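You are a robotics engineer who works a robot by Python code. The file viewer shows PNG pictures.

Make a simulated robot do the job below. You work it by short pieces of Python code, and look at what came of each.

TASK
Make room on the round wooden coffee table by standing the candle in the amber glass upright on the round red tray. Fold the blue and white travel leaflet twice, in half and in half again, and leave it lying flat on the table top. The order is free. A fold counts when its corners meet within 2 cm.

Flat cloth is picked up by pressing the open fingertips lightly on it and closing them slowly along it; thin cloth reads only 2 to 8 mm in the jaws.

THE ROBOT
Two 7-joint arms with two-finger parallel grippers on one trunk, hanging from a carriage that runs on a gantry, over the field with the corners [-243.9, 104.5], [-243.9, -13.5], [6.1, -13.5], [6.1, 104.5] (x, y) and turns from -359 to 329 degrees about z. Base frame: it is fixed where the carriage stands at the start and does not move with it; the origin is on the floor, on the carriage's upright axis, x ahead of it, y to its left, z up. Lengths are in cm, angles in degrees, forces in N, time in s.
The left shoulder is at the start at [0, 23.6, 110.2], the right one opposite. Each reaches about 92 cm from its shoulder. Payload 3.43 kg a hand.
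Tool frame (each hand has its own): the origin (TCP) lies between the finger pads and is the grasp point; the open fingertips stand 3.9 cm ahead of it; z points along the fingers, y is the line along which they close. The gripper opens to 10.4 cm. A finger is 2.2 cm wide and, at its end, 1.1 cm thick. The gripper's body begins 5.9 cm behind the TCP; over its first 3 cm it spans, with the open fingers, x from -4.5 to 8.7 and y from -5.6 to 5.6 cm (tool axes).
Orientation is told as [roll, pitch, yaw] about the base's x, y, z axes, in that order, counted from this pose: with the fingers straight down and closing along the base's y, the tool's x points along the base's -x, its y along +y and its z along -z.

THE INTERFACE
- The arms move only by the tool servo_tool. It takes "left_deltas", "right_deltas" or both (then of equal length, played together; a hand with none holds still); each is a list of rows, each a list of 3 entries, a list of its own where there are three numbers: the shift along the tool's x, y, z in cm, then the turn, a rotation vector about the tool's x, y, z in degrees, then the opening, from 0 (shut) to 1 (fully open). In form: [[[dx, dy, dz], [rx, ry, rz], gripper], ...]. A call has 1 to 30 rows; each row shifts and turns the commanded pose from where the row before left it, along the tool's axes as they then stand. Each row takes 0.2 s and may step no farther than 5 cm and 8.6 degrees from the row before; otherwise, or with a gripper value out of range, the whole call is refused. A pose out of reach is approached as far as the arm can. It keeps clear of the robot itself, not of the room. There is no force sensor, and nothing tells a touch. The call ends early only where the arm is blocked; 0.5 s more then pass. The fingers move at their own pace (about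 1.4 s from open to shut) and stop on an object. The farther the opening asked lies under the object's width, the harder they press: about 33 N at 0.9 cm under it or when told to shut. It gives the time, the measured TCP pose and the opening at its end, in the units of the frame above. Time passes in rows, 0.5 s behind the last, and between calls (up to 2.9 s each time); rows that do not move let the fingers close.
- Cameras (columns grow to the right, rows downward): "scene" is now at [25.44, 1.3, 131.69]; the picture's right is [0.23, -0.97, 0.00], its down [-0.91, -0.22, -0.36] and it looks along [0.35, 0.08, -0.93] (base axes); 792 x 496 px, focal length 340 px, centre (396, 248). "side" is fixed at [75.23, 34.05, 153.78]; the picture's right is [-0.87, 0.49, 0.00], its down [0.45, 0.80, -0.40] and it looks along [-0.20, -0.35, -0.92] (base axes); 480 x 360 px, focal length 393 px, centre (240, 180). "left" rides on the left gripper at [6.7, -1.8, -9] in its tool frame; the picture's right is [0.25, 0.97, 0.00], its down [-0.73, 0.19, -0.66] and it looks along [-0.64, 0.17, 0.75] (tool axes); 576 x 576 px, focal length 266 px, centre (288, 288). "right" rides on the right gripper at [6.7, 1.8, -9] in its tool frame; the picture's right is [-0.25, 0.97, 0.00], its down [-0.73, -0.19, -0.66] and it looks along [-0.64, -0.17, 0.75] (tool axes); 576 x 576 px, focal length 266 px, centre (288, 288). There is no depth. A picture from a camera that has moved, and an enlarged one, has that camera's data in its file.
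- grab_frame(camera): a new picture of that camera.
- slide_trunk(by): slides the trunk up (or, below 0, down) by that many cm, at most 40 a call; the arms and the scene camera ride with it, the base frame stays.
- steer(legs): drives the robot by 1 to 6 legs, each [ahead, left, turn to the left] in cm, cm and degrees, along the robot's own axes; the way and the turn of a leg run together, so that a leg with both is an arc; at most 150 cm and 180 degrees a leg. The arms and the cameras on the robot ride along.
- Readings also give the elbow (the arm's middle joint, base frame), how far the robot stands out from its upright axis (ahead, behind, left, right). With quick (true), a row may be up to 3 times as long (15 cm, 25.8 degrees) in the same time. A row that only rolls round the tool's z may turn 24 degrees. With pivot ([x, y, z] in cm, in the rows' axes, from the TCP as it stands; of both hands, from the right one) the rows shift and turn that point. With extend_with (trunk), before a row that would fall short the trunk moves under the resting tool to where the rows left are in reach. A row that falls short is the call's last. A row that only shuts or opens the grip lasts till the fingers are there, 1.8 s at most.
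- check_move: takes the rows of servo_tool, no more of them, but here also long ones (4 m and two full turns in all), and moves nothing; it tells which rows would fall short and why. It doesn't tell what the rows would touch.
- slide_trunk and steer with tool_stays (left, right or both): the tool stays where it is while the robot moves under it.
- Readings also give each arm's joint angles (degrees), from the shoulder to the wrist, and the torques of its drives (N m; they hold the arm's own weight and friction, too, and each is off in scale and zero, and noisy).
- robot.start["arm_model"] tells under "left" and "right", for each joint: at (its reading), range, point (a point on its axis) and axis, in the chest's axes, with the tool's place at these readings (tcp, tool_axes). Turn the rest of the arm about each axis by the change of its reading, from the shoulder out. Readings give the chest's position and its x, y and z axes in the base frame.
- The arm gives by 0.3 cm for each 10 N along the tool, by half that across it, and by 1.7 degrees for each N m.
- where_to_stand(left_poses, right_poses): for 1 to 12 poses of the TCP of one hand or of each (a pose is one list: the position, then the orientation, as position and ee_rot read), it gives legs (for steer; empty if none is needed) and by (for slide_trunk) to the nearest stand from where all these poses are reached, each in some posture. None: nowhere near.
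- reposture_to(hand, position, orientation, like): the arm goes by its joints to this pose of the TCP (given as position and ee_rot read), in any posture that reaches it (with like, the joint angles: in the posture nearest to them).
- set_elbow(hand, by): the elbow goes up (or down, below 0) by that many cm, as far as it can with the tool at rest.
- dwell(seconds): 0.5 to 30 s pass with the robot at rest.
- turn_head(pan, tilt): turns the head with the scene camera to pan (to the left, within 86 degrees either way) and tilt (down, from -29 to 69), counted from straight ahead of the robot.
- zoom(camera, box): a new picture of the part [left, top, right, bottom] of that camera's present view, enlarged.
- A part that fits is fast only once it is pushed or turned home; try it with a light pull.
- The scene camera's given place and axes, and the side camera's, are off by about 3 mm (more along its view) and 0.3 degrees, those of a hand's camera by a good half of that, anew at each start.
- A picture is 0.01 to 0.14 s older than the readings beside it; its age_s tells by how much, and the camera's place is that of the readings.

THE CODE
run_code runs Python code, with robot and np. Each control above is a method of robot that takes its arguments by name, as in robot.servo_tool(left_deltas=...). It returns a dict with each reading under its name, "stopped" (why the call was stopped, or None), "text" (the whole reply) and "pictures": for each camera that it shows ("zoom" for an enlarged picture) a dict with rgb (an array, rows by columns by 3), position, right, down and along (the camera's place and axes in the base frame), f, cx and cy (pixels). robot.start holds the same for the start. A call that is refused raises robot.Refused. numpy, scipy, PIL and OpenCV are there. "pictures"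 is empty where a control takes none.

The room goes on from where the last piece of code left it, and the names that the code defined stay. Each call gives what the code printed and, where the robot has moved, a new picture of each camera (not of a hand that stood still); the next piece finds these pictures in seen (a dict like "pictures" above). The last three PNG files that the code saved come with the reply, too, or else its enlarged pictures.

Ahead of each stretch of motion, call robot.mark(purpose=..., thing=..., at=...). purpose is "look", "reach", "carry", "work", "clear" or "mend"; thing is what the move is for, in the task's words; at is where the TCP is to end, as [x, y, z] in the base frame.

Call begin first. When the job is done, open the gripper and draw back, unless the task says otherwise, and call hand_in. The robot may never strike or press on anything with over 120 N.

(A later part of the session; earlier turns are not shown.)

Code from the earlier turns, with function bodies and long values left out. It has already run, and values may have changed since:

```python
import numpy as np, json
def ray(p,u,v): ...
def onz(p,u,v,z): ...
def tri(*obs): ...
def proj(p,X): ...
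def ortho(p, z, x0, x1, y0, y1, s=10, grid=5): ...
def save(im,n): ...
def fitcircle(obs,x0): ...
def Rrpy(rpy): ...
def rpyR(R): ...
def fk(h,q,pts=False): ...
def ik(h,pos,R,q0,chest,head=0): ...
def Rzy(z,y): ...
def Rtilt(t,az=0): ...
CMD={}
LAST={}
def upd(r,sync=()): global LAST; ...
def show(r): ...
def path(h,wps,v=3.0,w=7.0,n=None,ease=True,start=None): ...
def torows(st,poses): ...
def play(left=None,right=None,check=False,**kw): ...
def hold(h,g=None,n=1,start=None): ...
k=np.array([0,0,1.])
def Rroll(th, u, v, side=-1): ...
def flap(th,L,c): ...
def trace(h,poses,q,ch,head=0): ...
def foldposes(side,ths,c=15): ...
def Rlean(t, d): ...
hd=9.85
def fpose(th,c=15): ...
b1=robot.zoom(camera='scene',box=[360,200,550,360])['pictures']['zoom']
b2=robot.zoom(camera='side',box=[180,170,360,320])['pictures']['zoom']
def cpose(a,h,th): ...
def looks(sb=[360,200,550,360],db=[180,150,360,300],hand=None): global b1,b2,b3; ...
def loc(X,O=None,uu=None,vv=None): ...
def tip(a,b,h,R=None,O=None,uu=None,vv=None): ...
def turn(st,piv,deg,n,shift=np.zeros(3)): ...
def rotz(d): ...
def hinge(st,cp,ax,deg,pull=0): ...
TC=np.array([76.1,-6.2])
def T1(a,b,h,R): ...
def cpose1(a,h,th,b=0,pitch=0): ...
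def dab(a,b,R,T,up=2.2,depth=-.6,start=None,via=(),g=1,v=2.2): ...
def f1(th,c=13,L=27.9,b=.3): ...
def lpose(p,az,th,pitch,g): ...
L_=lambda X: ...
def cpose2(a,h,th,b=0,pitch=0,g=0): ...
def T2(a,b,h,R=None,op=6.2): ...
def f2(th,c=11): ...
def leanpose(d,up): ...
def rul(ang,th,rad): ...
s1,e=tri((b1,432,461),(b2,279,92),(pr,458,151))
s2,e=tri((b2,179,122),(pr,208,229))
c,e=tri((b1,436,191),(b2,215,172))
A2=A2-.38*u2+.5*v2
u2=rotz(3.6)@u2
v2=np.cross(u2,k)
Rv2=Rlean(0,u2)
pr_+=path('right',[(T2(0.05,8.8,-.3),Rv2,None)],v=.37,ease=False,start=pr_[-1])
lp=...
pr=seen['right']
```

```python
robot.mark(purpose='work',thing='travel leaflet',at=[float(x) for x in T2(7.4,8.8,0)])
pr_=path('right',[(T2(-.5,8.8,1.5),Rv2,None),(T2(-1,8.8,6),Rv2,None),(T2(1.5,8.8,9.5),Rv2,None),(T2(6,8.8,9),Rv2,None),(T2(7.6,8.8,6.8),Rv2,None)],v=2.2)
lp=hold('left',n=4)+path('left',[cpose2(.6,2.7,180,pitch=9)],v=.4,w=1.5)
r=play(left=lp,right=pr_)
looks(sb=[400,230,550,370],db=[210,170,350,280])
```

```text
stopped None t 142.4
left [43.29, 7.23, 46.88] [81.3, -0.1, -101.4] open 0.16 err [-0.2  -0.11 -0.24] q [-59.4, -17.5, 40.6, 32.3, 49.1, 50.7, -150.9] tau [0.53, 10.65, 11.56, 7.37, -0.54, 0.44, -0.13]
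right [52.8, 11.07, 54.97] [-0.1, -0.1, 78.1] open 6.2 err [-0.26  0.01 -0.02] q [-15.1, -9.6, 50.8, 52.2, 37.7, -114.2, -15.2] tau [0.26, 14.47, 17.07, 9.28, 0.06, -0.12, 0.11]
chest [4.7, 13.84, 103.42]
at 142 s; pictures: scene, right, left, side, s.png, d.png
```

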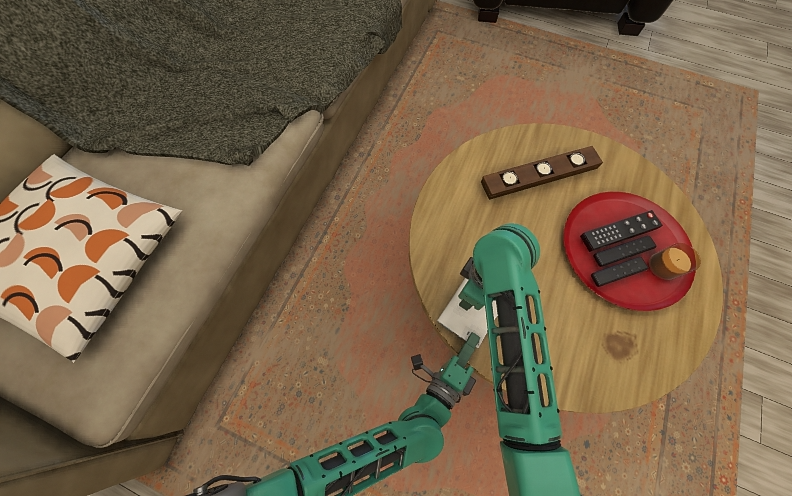

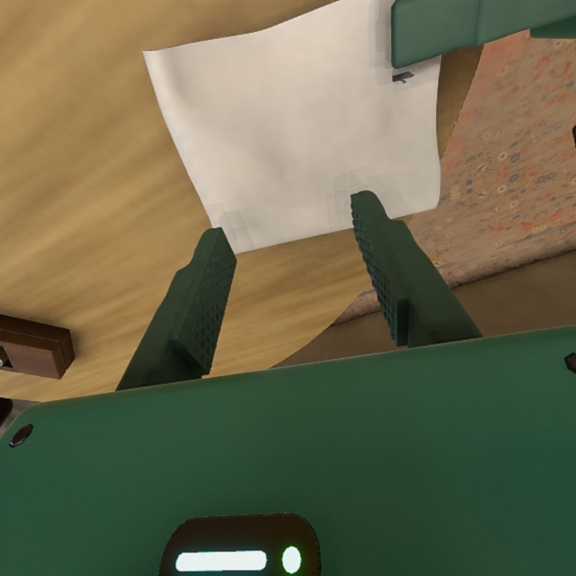

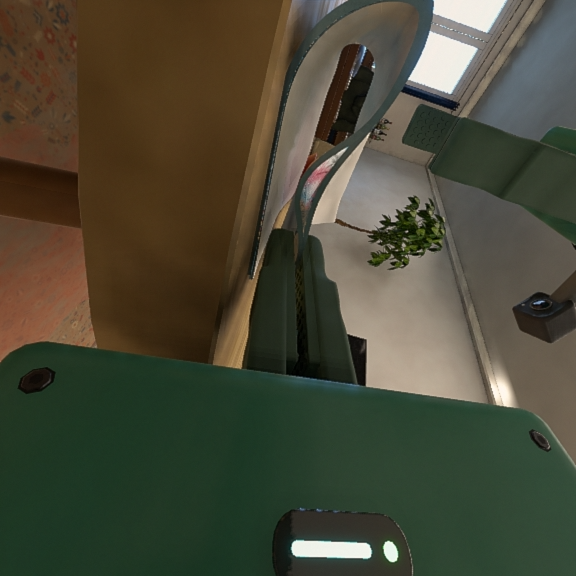

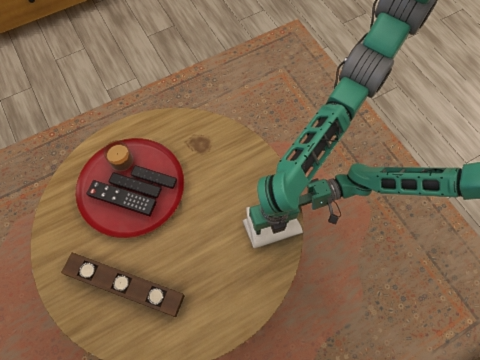

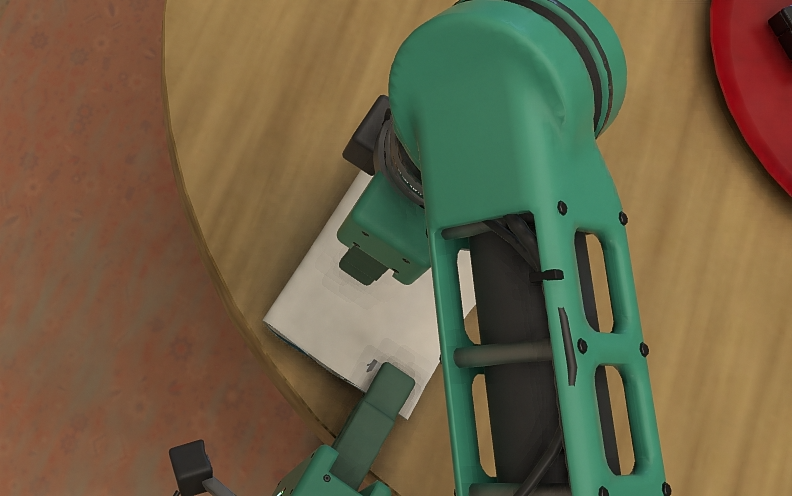

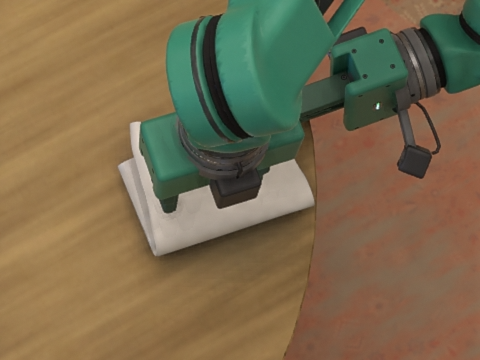

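```python
pr=seen['right'];pl_=seen['left']
c,e=tri((b2,130,123),(pr,142,51));print('K',L_(c),e)
print('F',L_(onz(b2,118,164,45)))
print('corner in scene',[L_(onz(b1,407,420,z)) for z in (44.9,46.9)])
o,d=ray(pl_,250,277);print('S from left cam',[L_(o+d*((z-o[2])/d[2])) for z in (45.1,45.25,45.4)],[L_(o+d*(b-(o-A2)@v2)/(d@v2)) for b in (-.5,0,.5,1)])
print('fold near',L_(tri((b1,262,321),(b2,313,206),(pr,438,206))[0]),'fold far',L_(tri((b2,157,256),(pr,232,254))[0]))
print('bottom near edge',[L_(onz(b1,x,y,44.8)) for x,y in [(282,341),(320,365),(355,388)]])
c1=robot.zoom(camera='scene',box=[430,300,500,360])
c2=robot.zoom(camera='side',box=[235,200,310,255])
c3=robot.zoom(camera='left',box=[200,0,480,320])
```

```text
K [-0.6  12.83  4.03] [0.26, 0.26]
F [ 1.82 14.5   0.55]
corner in scene [array([-0.38,  0.3 ,  0.45]), array([-0.1 , -0.11,  2.45])]
S from left cam [array([-1.06,  2.42,  0.65]), array([-0.09,  1.24,  0.8 ]), array([0.88, 0.06, 0.95])] [array([ 1.33, -0.5 ,  1.02]), array([0.93, 0.  , 0.96]), array([0.52, 0.5 , 0.89]), array([0.11, 1.  , 0.83])]
fold near [10.77 -0.34  2.72] fold far [11.05 14.03  2.23]
bottom near edge [array([ 8.82, -0.09,  0.35]), array([5.98, 0.04, 0.35]), array([3.36, 0.1 , 0.35])]
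at 142 s; pictures: 217_zoom.png, 218_zoom.png, 219_zoom.png
```

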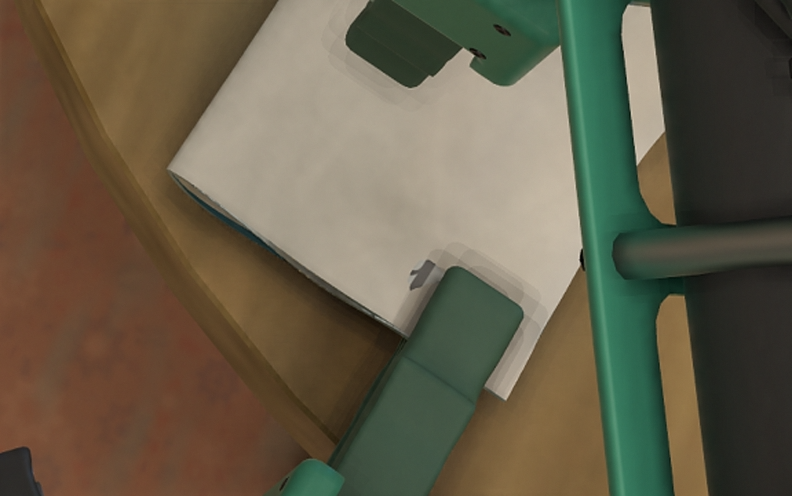

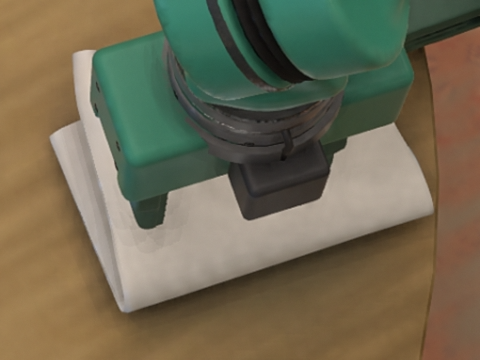

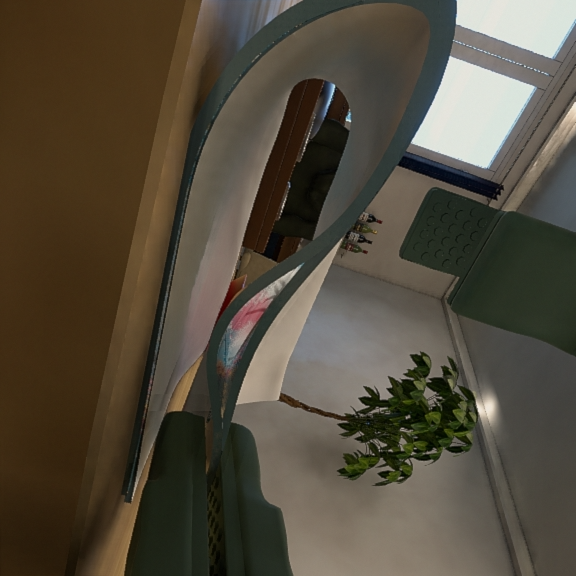

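```python
robot.mark(purpose='work',thing='travel leaflet',at=[float(x) for x in cpose2(1.6,2,180,pitch=10)[0]])
lp=path('left',[cpose2(1.6,2.6,180,pitch=10,b=.1)],v=.3,w=1.5,ease=False)
r=play(left=lp)
looks(sb=[400,230,550,370],db=[210,170,350,280])
c1=robot.zoom(camera='scene',box=[430,300,500,360])['pictures']['zoom'];save(c1['rgb'],'c.png')
```

```text
stopped None t 143.5
left [43.55, 8.08, 46.95] [80.2, -0.1, -101.4] open 0.16 err [-0.24 -0.22 -0.07] q [-57.9, -19.5, 41.9, 33.3, 49.9, 48.2, -150.5] tau [0.42, 9.94, 11.32, 7.68, -0.64, 0.44, -0.07]
right [52.79, 11.1, 54.96] [-0.1, -0.1, 78.1] open 6.2 err [-0.27  0.04 -0.03] q [-15.1, -9.6, 50.8, 52.2, 37.7, -114.2, -15.2] tau [0.13, 15.23, 16.66, 9.58, 0.11, -0.11, 0.18]
chest [4.69, 13.86, 103.42]
at 143 s; pictures: scene, left, side, s.png, d.png, c.png
```

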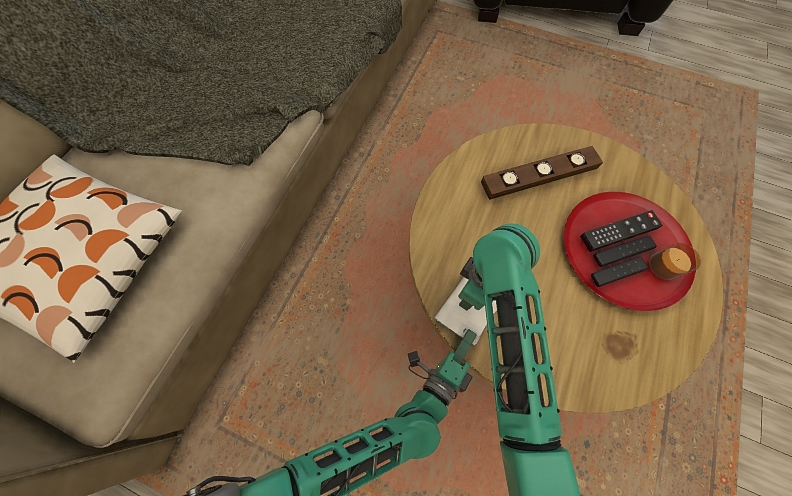

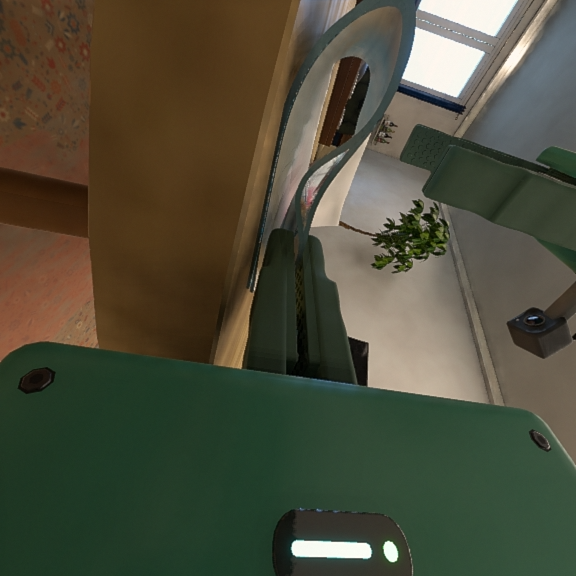

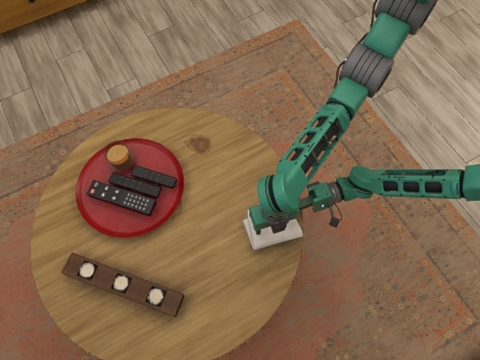

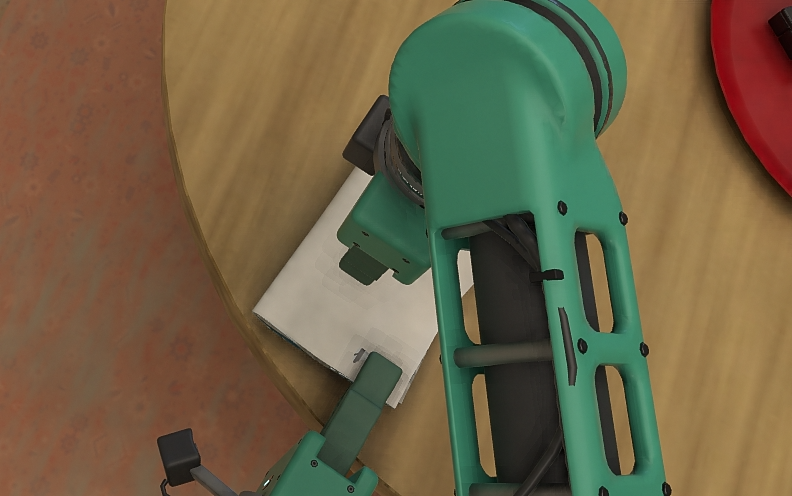

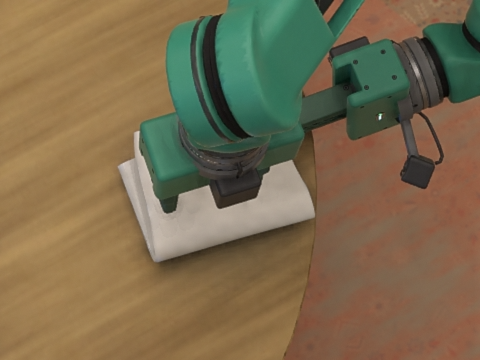

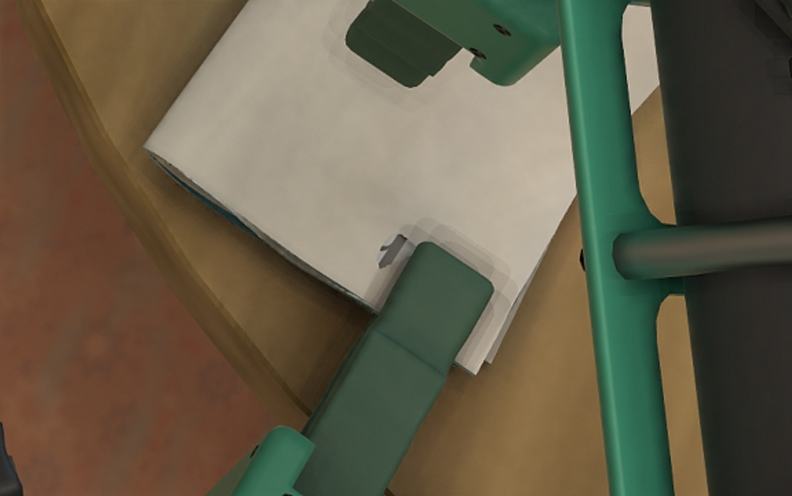

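```python
print('H',L_(onz(c1,475,375,46.8)),'top edge',L_(onz(c1,548,245,46.9)),'S',L_(onz(c1,491,364,44.9)),'bottom edge',L_(onz(c1,545,255,44.9)))
b3=robot.grab_frame(camera='right')['pictures']['right'];save(b3['rgb'],'r.png')
print('F',L_(onz(b2,118,165,45)),'left',L_(LAST['left_position']))
o,d=ray(seen['left'],249,289);print([L_(o+d*(b-(o-A2)@v2)/(d@v2)) for b in (0,.5,1)])
```

```text
H [0.9  0.03 2.35] top edge [1.02 4.12 2.45] S [0.44 0.92 0.45] bottom edge [0.7  4.35 0.45]
F [ 1.91 14.53  0.55] left [2.74 0.1  2.5 ]
[array([ 1.35, -0.  ,  0.81]), array([0.9 , 0.5 , 0.74]), array([0.45, 1.  , 0.67])]
at 143 s; pictures: r.png
```

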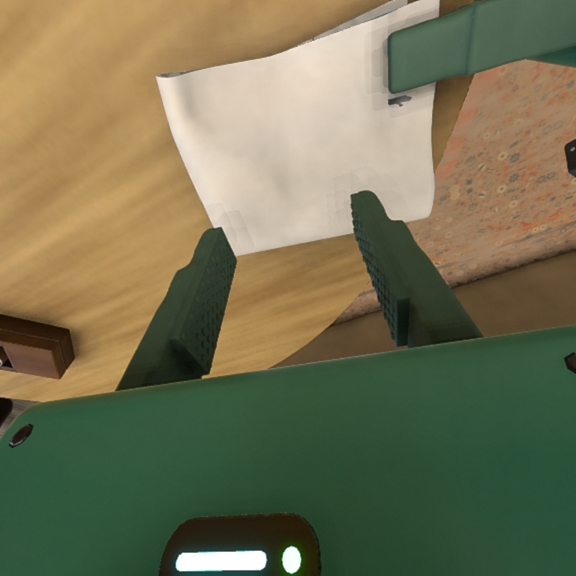

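```python
A2=A2+.45*u2+.9*v2;u2=rotz(5)@u2;v2=np.cross(u2,k);Rv2=Rlean(0,u2)
tg=cpose2(.75,1.6,180,pitch=10,b=-.1)
print([round(np.linalg.norm((tg[0]+tg[1]@np.array([x,y,-5.9]))[:2]-TC)-38.8,2) for x in (-2.6,2.6) for y in (-3,0,3)],L_(CMD['left'][0]),L_(tg[0]))
lp=path('left',[cpose2(.75,2.55,180,pitch=10,b=-.1)],v=.3,w=1.5,ease=False)
lp+=path('left',[tg],v=.3,ease=False,start=lp[-1])
play(left=lp,check=True)
print(trace('left',lp[-1:],np.array(LAST['left_joint angles']),np.array(LAST['chest position']),hd).round(1))
```

```text
[np.float64(1.56), np.float64(1.05), np.float64(0.54), np.float64(2.85), np.float64(2.35), np.float64(1.85)] [ 2.59 -0.38  2.57] [2.15 0.1  1.57]
every row is in reach
[[ -59.7  -13.4   39.    28.7   53.1   54.5 -154.1    0. ]]
at 143 s; pictures: scene, side
```

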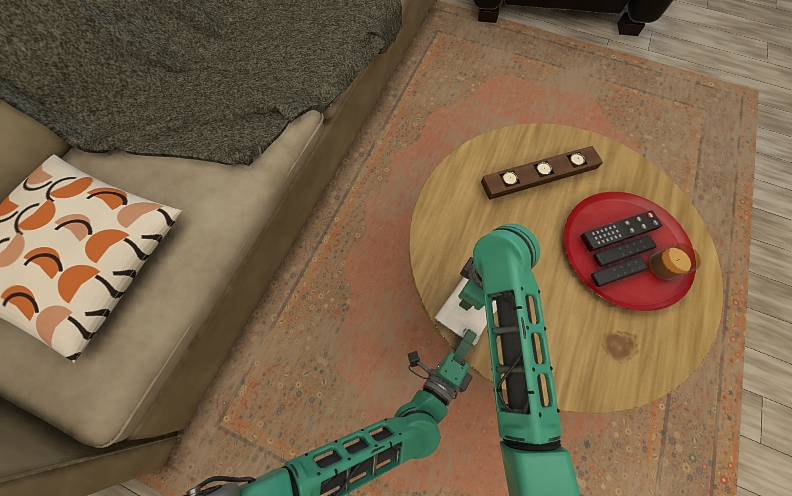

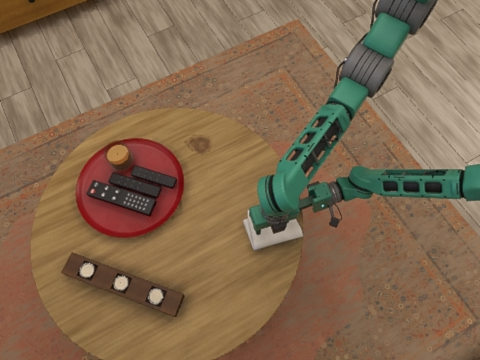

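```python
lp=path('left',[cpose2(.75,2.55,180,pitch=10,b=.15)],v=.3,w=1.5,ease=False)
r=play(left=lp)
looks(sb=[400,230,550,370],db=[210,170,350,280],hand='right')
c1=robot.zoom(camera='scene',box=[430,300,500,360])['pictures']['zoom'];save(c1['rgb'],'s.png')
```

```text
stopped None t 144.7
left [44.19, 7.63, 46.81] [80.2, 0.0, -96.8] open 0.16 err [-0.27 -0.14 -0.16] q [-59.8, -14.8, 40.7, 29.4, 53.8, 54.3, -155.2] tau [0.87, 11.25, 11.59, 7.65, -0.8, 0.28, 0.05]
right [52.79, 11.07, 54.96] [-0.1, 0.0, 78.1] open 6.2 err [-0.27  0.01 -0.03] q [-15.1, -9.6, 50.8, 52.2, 37.7, -114.2, -15.2] tau [0.64, 14.71, 16.75, 9.46, 0.09, -0.07, 0.15]
chest [4.69, 13.84, 103.42]
at 145 s; pictures: scene, left, side, r.png, d.png, s.png
```

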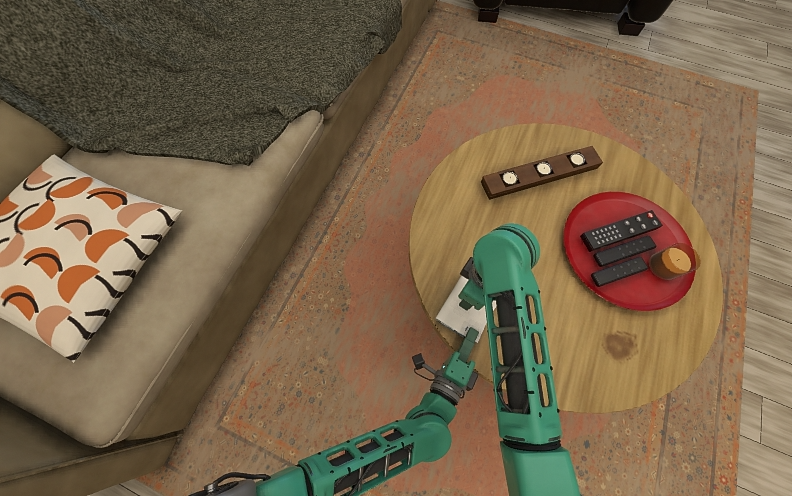

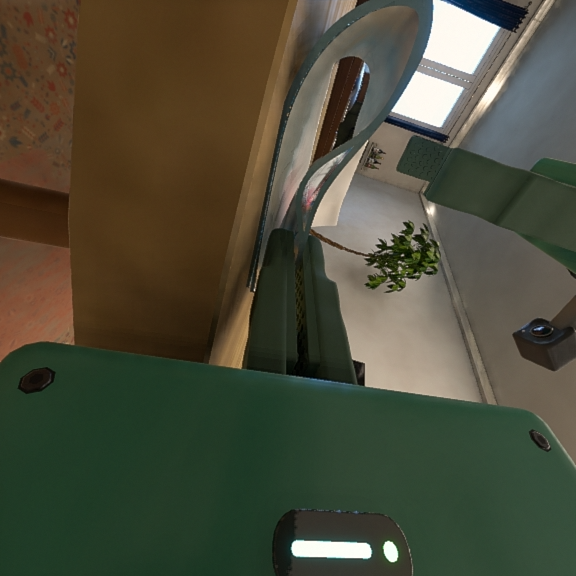

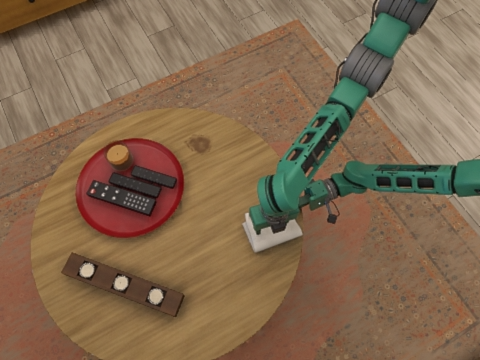

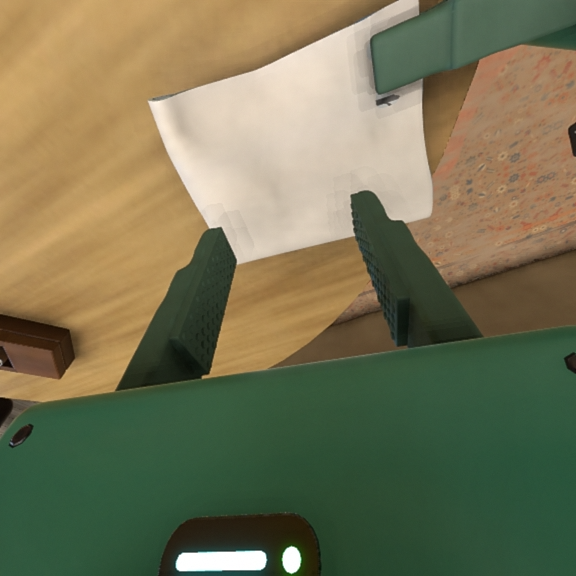

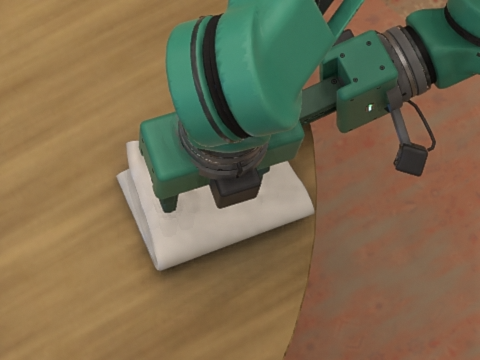

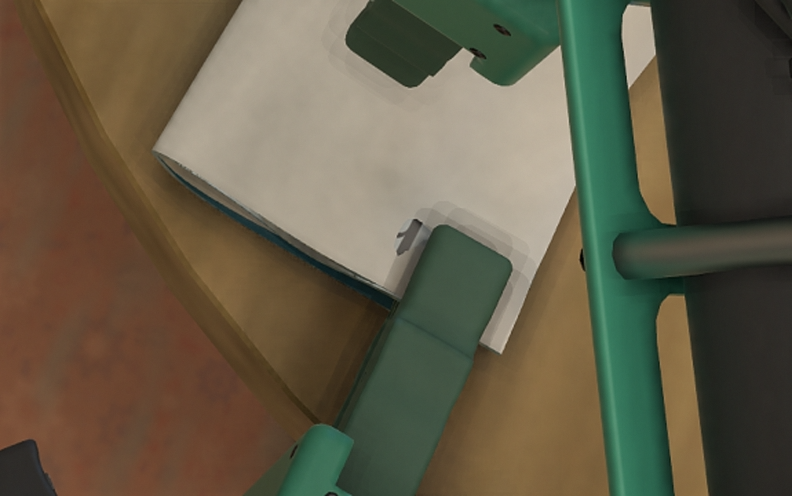

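```python
print('H',L_(onz(c1,501,353,46.7)),'top edge',L_(onz(c1,560,222,46.9)),'bottom near edge',[L_(onz(c1,x,y,44.75)) for x,y in [(388,310),(300,262),(230,219)]])
print('F',L_(onz(b2,116,176,45)),'K',L_(tri((b2,127,142),(b3,148,101))[0]),'left',L_(LAST['left_position']))
o,d=ray(seen['left'],249,287);print([L_(o+d*(b-(o-A2)@v2)/(d@v2)) for b in (-.5,0,.5,1)])
print('fold near',L_(tri((c1,152,151),(b2,314,211),(b3,431,216))[0]),'fold far',L_(tri((b2,159,271),(b3,238,264))[0]))
```

```text
H [0.12 0.08 2.25] top edge [0.24 4.   2.45] bottom near edge [array([ 3.04, -0.06,  0.3 ]), array([ 5.74, -0.12,  0.3 ]), array([ 7.98, -0.05,  0.3 ])]
F [ 1.13 14.26  0.55] K [-0.54 12.72  4.05] left [1.98 0.09 2.36]
[array([ 1.06, -0.5 ,  0.94]), array([0.61, 0.  , 0.87]), array([0.17, 0.5 , 0.8 ]), array([-0.28,  1.  ,  0.73])]
fold near [10.93 -0.05  2.8 ] fold far [10.64 14.24  1.86]
at 145 s; pictures: none, as the robot has not moved
```

```python
lp=path('left',[cpose2(1.25,2.4,180,pitch=10,b=-.05)],v=.3,ease=False)
lp+=path('left',[cpose2(1.25,1.6,180,pitch=10,b=-.05)],v=.3,ease=False,start=lp[-1])
pr_=path('right',[(T2(7.2,8.9,5.5),Rv2,None)],v=.6,w=1.5,ease=False)
r=play(left=lp,right=pr_)
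looks(sb=[400,230,550,370],db=[210,170,350,280])
c1=robot.zoom(camera='scene',box=[430,300,500,360])['pictures']['zoom'];save(c1['rgb'],'s.png')
```

```text
stopped None t 146.8
left [44.24, 8.03, 46.6] [81.0, -0.1, -96.6] open 0.16 err [-0.08 -0.26  0.58] q [-59.5, -13.9, 39.3, 29.1, 52.1, 55.1, -153.7] tau [0.23, 6.9, 6.45, 2.29, 0.65, -0.99, -0.04]
right [53.36, 11.76, 53.68] [0.1, 0.0, 83.1] open 6.2 err [-0.19 -0.01 -0.01] q [-15.4, -6.7, 48.0, 50.3, 36.6, -111.8, -21.2] tau [0.79, 14.36, 16.73, 9.93, 0.17, -0.21, 0.18]
chest [4.71, 13.89, 103.42]
at 147 s; pictures: scene, right, left, side, d.png, s.png
```

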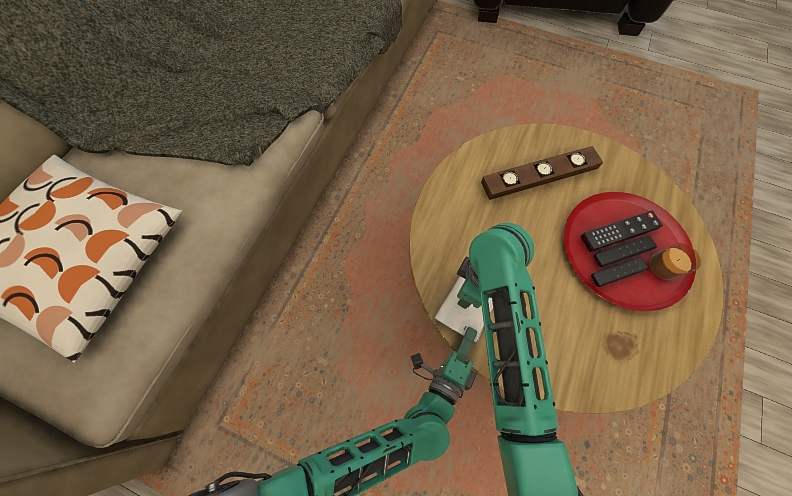

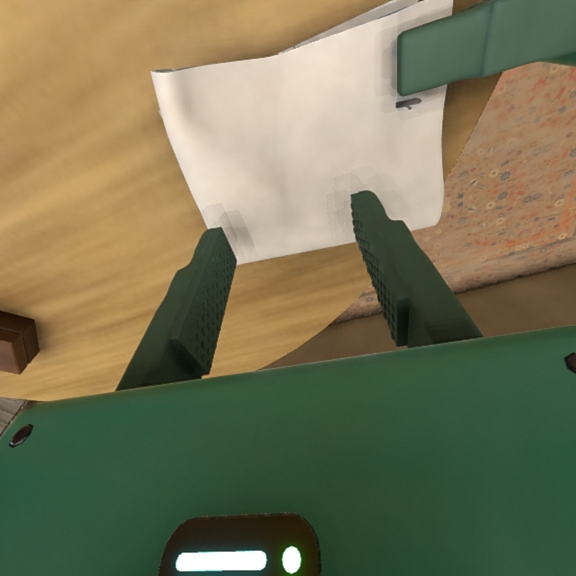

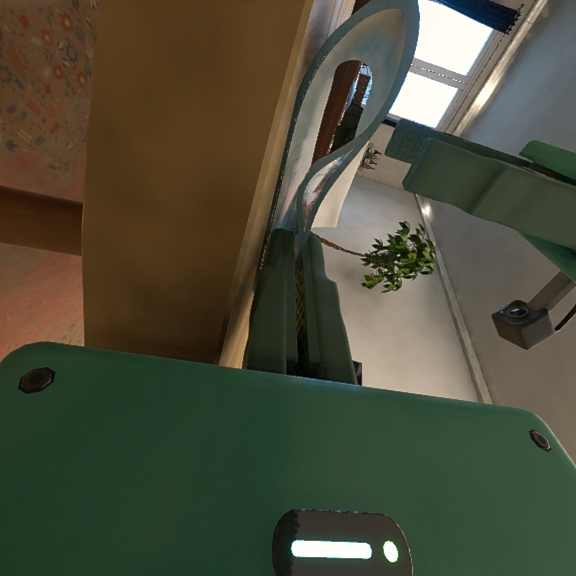

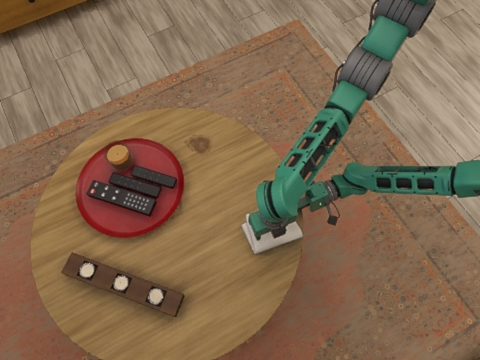

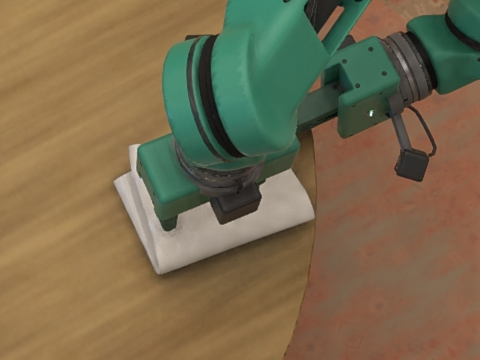

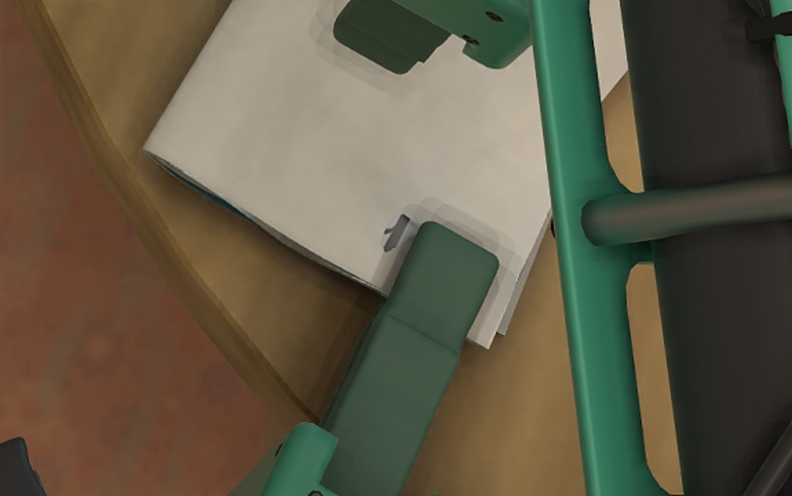

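```python
print('H',L_(onz(c1,489,350,46.4)),'S',L_(onz(c1,505,336,44.95)),'F',L_(onz(b2,113,180,45)))
robot.mark(purpose='work',thing='travel leaflet',at=[float(x) for x in T2(7.5,9,0)])
Ra=rotz(3)@Rv2
pr_=path('right',[(T2(7.2,8.95,3.6),Rv2,None),(T2(7.45,9,2),rotz(1.5)@Rv2,None),(T2(7.6,9,1),Ra,None)],v=.7,w=1)
pr_+=path('right',[(T2(7.6,9,-.1),Ra,None)],v=.3,ease=False,start=pr_[-1])
r=play(right=pr_)
looks(sb=[400,230,550,370],db=[210,170,350,280],hand='left')
```

```text
H [0.47 0.06 1.95] S [0.04 0.91 0.5 ] F [ 1.37 14.65  0.55]
stopped None t 149.6
left [44.28, 8.01, 46.6] [81.0, -0.2, -96.6] open 0.16 err [-0.04 -0.28  0.58] q [-59.4, -13.9, 39.3, 29.1, 52.0, 55.0, -153.6] tau [-0.46, 6.76, 6.06, 3.06, 0.59, -1.04, -0.1]
right [53.58, 12.09, 48.41] [0.1, -0.1, 86.3] open 6.2 err [-0.12 -0.07  0.32] q [-15.7, -1.8, 40.5, 45.8, 32.0, -102.0, -29.0] tau [-0.24, 14.0, 15.21, 8.49, 0.0, 0.39, 0.22]
chest [4.71, 13.87, 103.43]
at 150 s; pictures: scene, right, side, r.png, s.png, d.png
```

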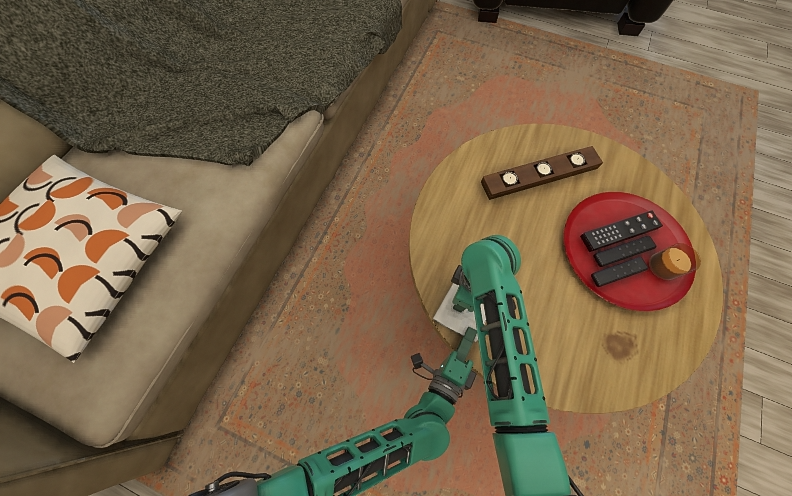

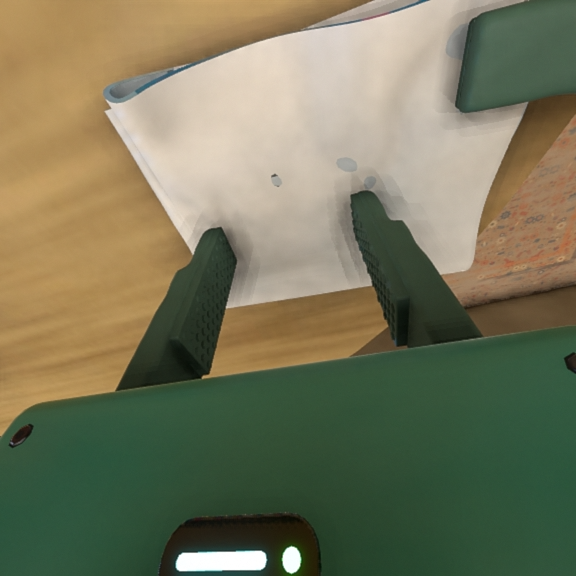

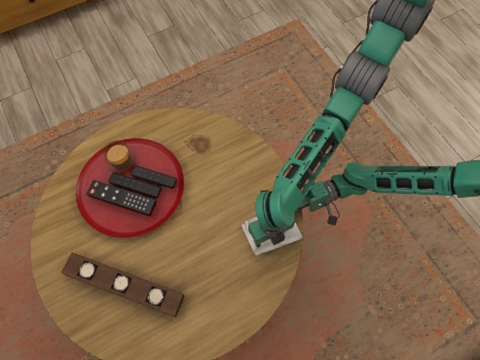

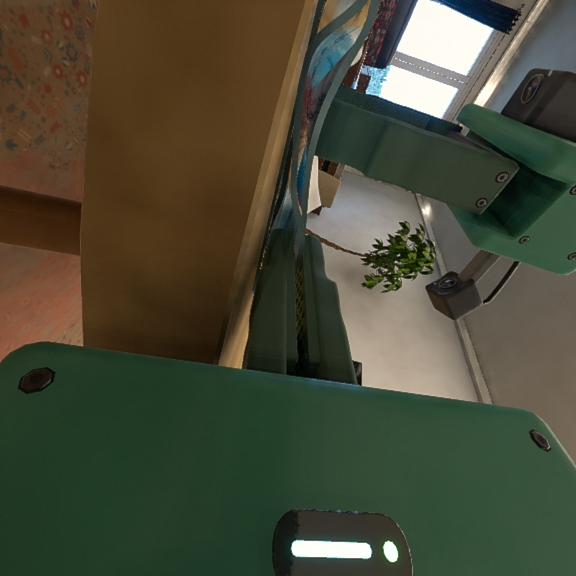

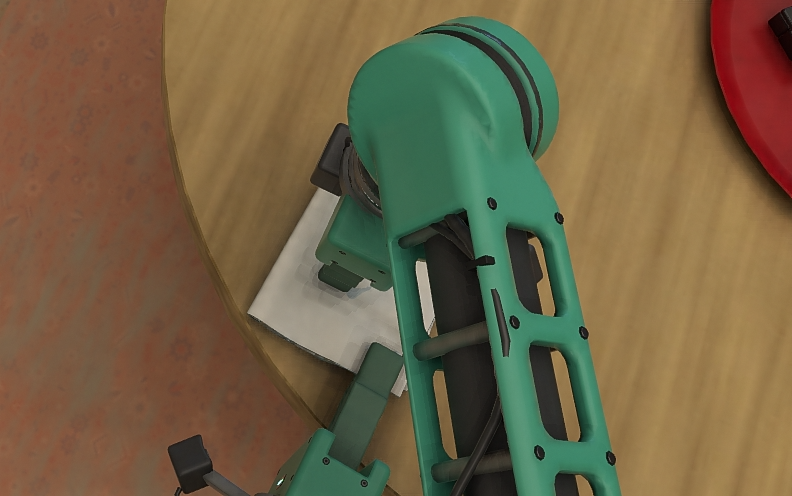

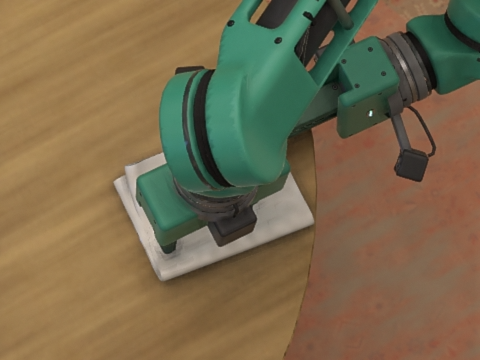

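```python
pr=seen['right']
print('K',tri((b2,124,167),(pr,104,93)),L_(tri((b2,124,167),(pr,104,93))[0]),'F',L_(tri((b2,113,182),(pr,105,111))[0]),L_(onz(pr,105,111,45.3)))
print('fold near',L_(tri((b1,248,313),(b2,314,223),(pr,472,269))[0]),'fold far',L_(tri((b2,162,281),(pr,215,311))[0]),[L_(onz(pr,x,y,46.3)) for x,y in [(230,307),(300,298),(370,287),(440,274)]])
c2=robot.zoom(camera='side',box=[232,205,292,260])
c3=robot.zoom(camera='right',box=[80,0,330,200])
```

```text
K (array([57.44,  4.92, 46.56]), [0.24, 0.24]) [ 0.86 13.57  2.11] F [ 1.32 14.8   0.53] [ 1.11 14.72  0.85]
fold near [11.46 -0.01  1.45] fold far [11.46 14.32  1.68] [array([11.21, 13.16,  1.85]), array([11.32,  8.98,  1.85]), array([11.28,  5.05,  1.85]), array([11.09,  1.42,  1.85])]
at 150 s; pictures: 244_zoom.png, 245_zoom.png
```

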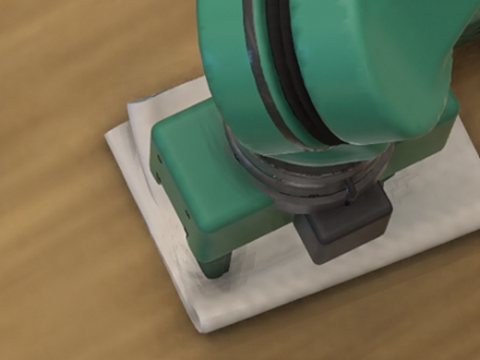

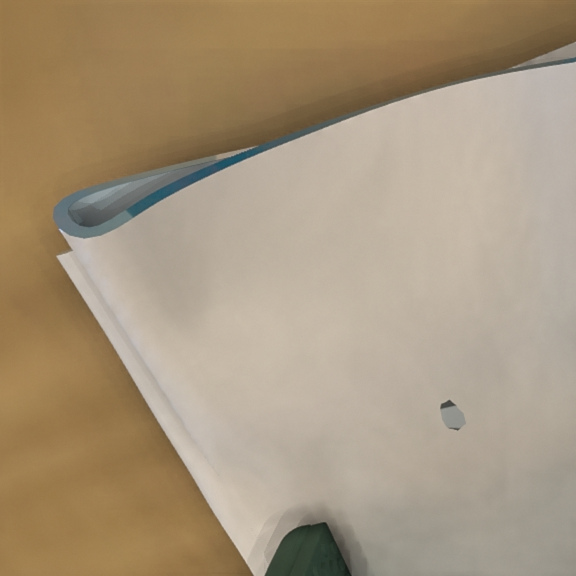

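```python
robot.mark(purpose='work',thing='travel leaflet',at=[float(x) for x in T2(10.7,9.6,0)])
pr_=dab(10.7,9.6,Rv2,T2,up=2.6,depth=-1.1,via=[(T2(7.6,9,2.6),Ra,.596),(T2(9.6,9.4,3.4),Rv2,.596)],g=.596,v=1.3)
r=play(right=pr_)
looks(sb=[400,230,550,370],db=[210,170,350,280],hand='left')
```

```text
stopped None t 152.9
left [44.41, 7.97, 46.57] [80.9, -0.3, -96.6] open 0.16 err [ 0.09 -0.32  0.55] q [-59.2, -13.8, 39.2, 29.1, 51.9, 54.8, -153.3] tau [-1.89, 6.37, 5.64, 2.64, 0.54, -1.34, -0.12]
right [54.65, 15.3, 48.46] [0.2, -0.2, 83.4] open 6.13 err [-0.01  0.14  1.37] q [-18.3, 5.5, 37.4, 39.9, 30.9, -99.7, -24.6] tau [0.27, 10.66, 8.72, 3.89, -0.38, 1.77, 0.3]
chest [4.7, 13.84, 103.46]
at 153 s; pictures: scene, right, side, r.png, s.png, d.png
```

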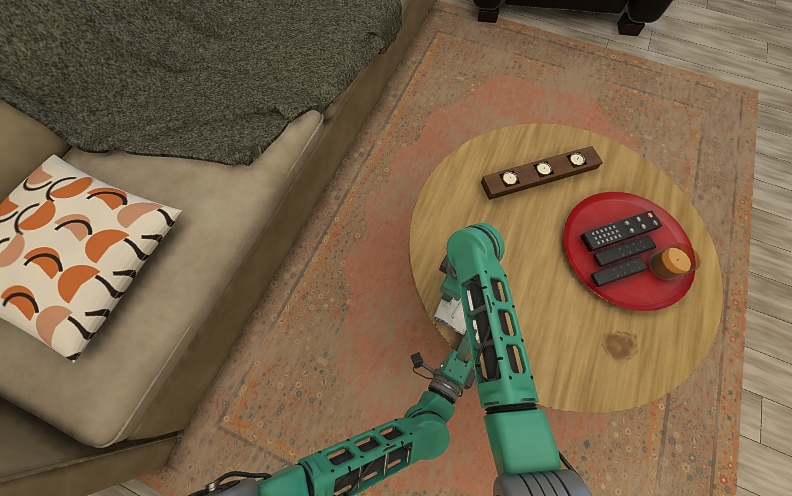

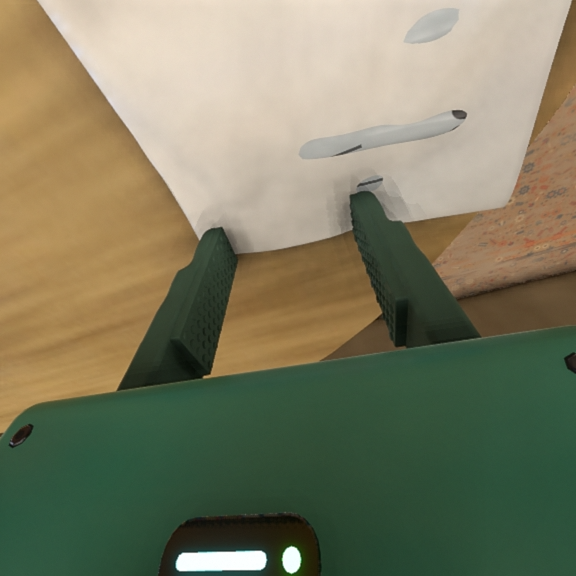

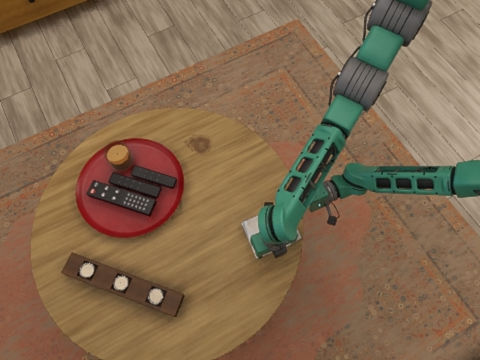

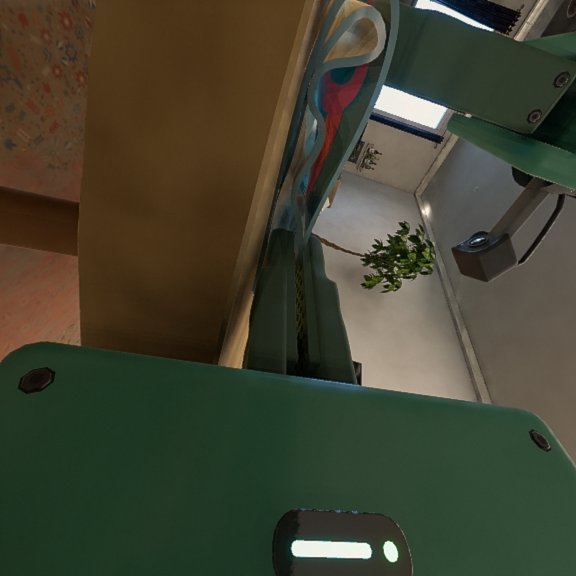

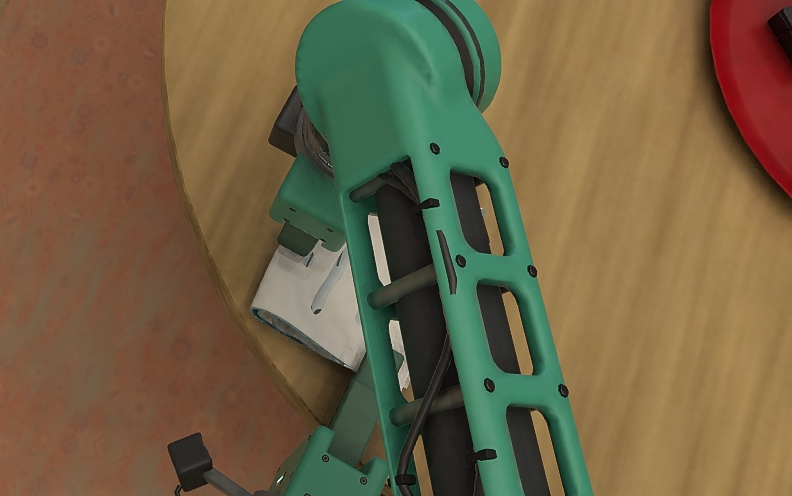

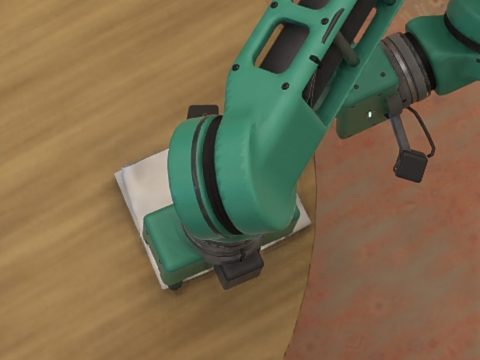

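```python
robot.mark(purpose='clear',thing='travel leaflet',at=[float(x) for x in cpose2(1.25,3.3,180,b=-6,pitch=8)[0]])
w0=cpose2(1.25,2.6,180,pitch=10,b=-.05)
lp=path('left',[w0],v=.5,ease=False)
w1=cpose2(1.25,3.0,180,pitch=10,b=-.05,g=.14)
lp+=[w1,w1,w1]
lp+=path('left',[cpose2(1.25,3.3,180,pitch=8,b=-6,g=.14)],v=1.3,start=w1)
pr_=path('right',[(T2(10.7,9.6,-.4),Rv2,None)],v=.4,ease=False)
play(left=lp,right=pr_,check=True)
r=play(left=lp,right=pr_)
looks(sb=[400,230,550,370],db=[210,170,350,280])
```

```text
every row is in reach
stopped None t 156.2
left [38.25, 8.91, 47.51] [81.7, 0.1, -96.8] open 1.45 err [-0.16 -0.09 -0.21] q [-67.2, -26.6, 46.4, 35.4, 55.7, 62.3, -159.2] tau [0.06, 9.11, 11.26, 6.95, -0.94, 0.35, -0.06]
right [54.64, 15.26, 48.48] [-0.1, -0.5, 83.1] open 6.13 err [-0.02  0.1   0.69] q [-18.2, 4.7, 37.8, 40.5, 30.8, -99.4, -24.5] tau [0.86, 12.79, 12.81, 6.16, -0.4, -0.15, 0.14]
chest [4.71, 13.86, 103.42]
at 156 s; pictures: scene, left, side, s.png, d.png
```

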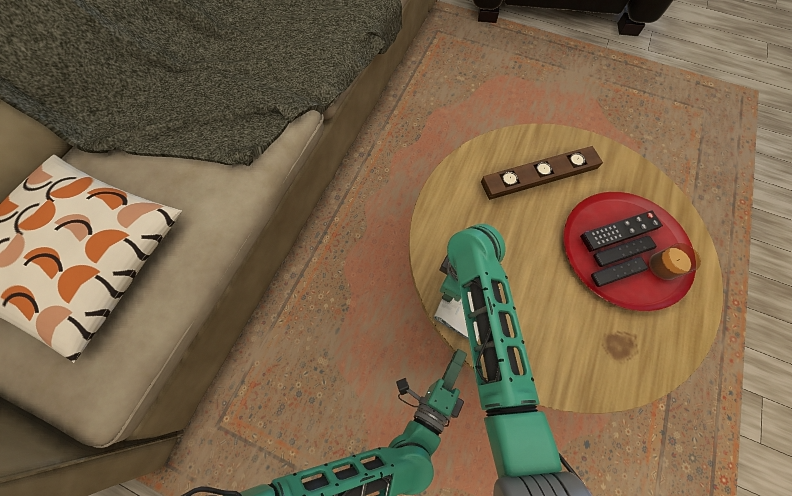

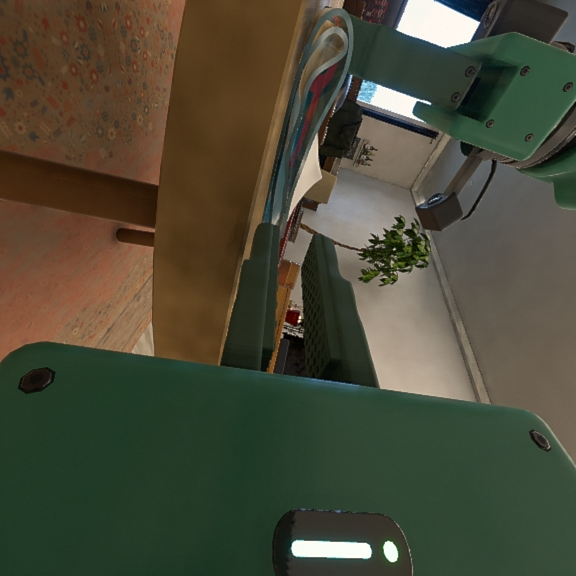

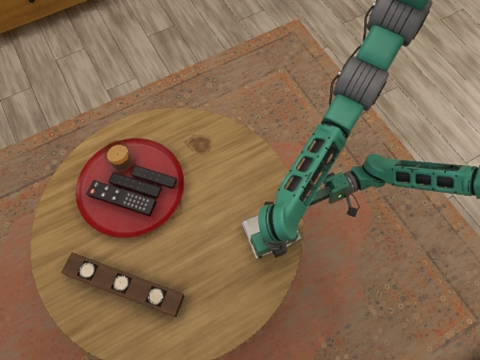

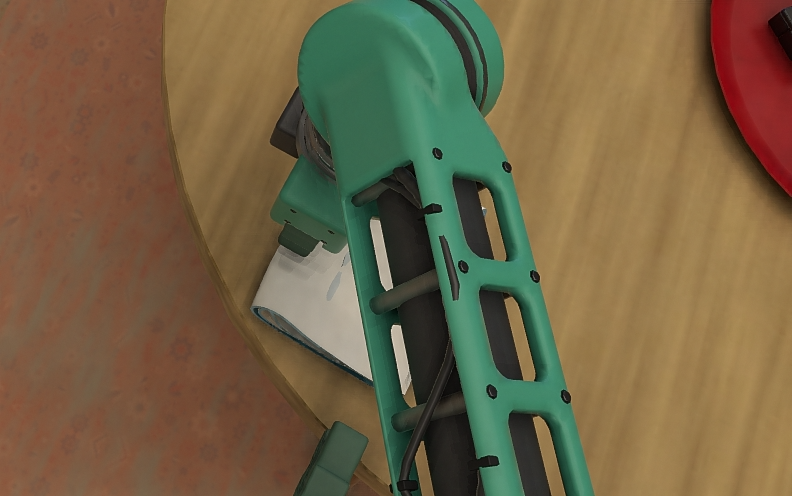

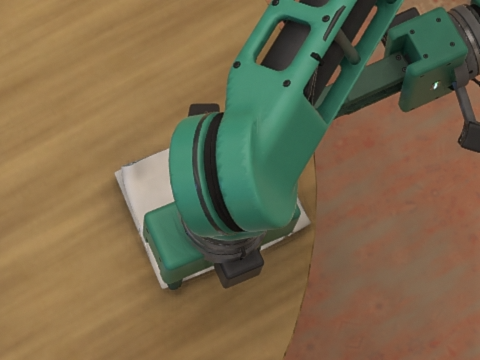

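```python
sh=np.array([3.8,-3.6,0]);A2=A2+sh
robot.mark(purpose='work',thing='travel leaflet',at=[float(x) for x in T2(10.7,5.2,0)])
pr_=path('right',[(T2(10.7,9.6,-.15),Rv2,None)],v=1)
pr_+=path('right',[(T2(10.7,9.5,2.6),Rv2,None),(T2(10.5,7.3,4),Rv2,None),(T2(10.3,5.4,3.8),Rv2,None)],v=1.3,start=pr_[-1])
r=play(right=pr_)
looks(sb=[400,230,550,370],db=[210,170,350,280],hand='left')
```

```text
stopped None t 160.4
left [38.23, 8.87, 47.51] [81.7, 0.0, -96.8] open 1.45 err [-0.18 -0.13 -0.21] q [-67.2, -26.6, 46.4, 35.4, 55.7, 62.3, -159.2] tau [0.63, 8.58, 11.17, 7.28, -0.88, 0.28, 0.01]
right [54.11, 11.48, 52.03] [-0.1, -0.3, 83.1] open 6.21 err [-0.14 -0.19  0.04] q [-14.9, -4.5, 46.2, 47.3, 34.6, -107.8, -23.9] tau [-0.04, 16.08, 16.75, 8.98, -0.02, -0.03, 0.13]
chest [4.69, 13.84, 103.42]
at 160 s; pictures: scene, right, side, r.png, s.png, d.png
```

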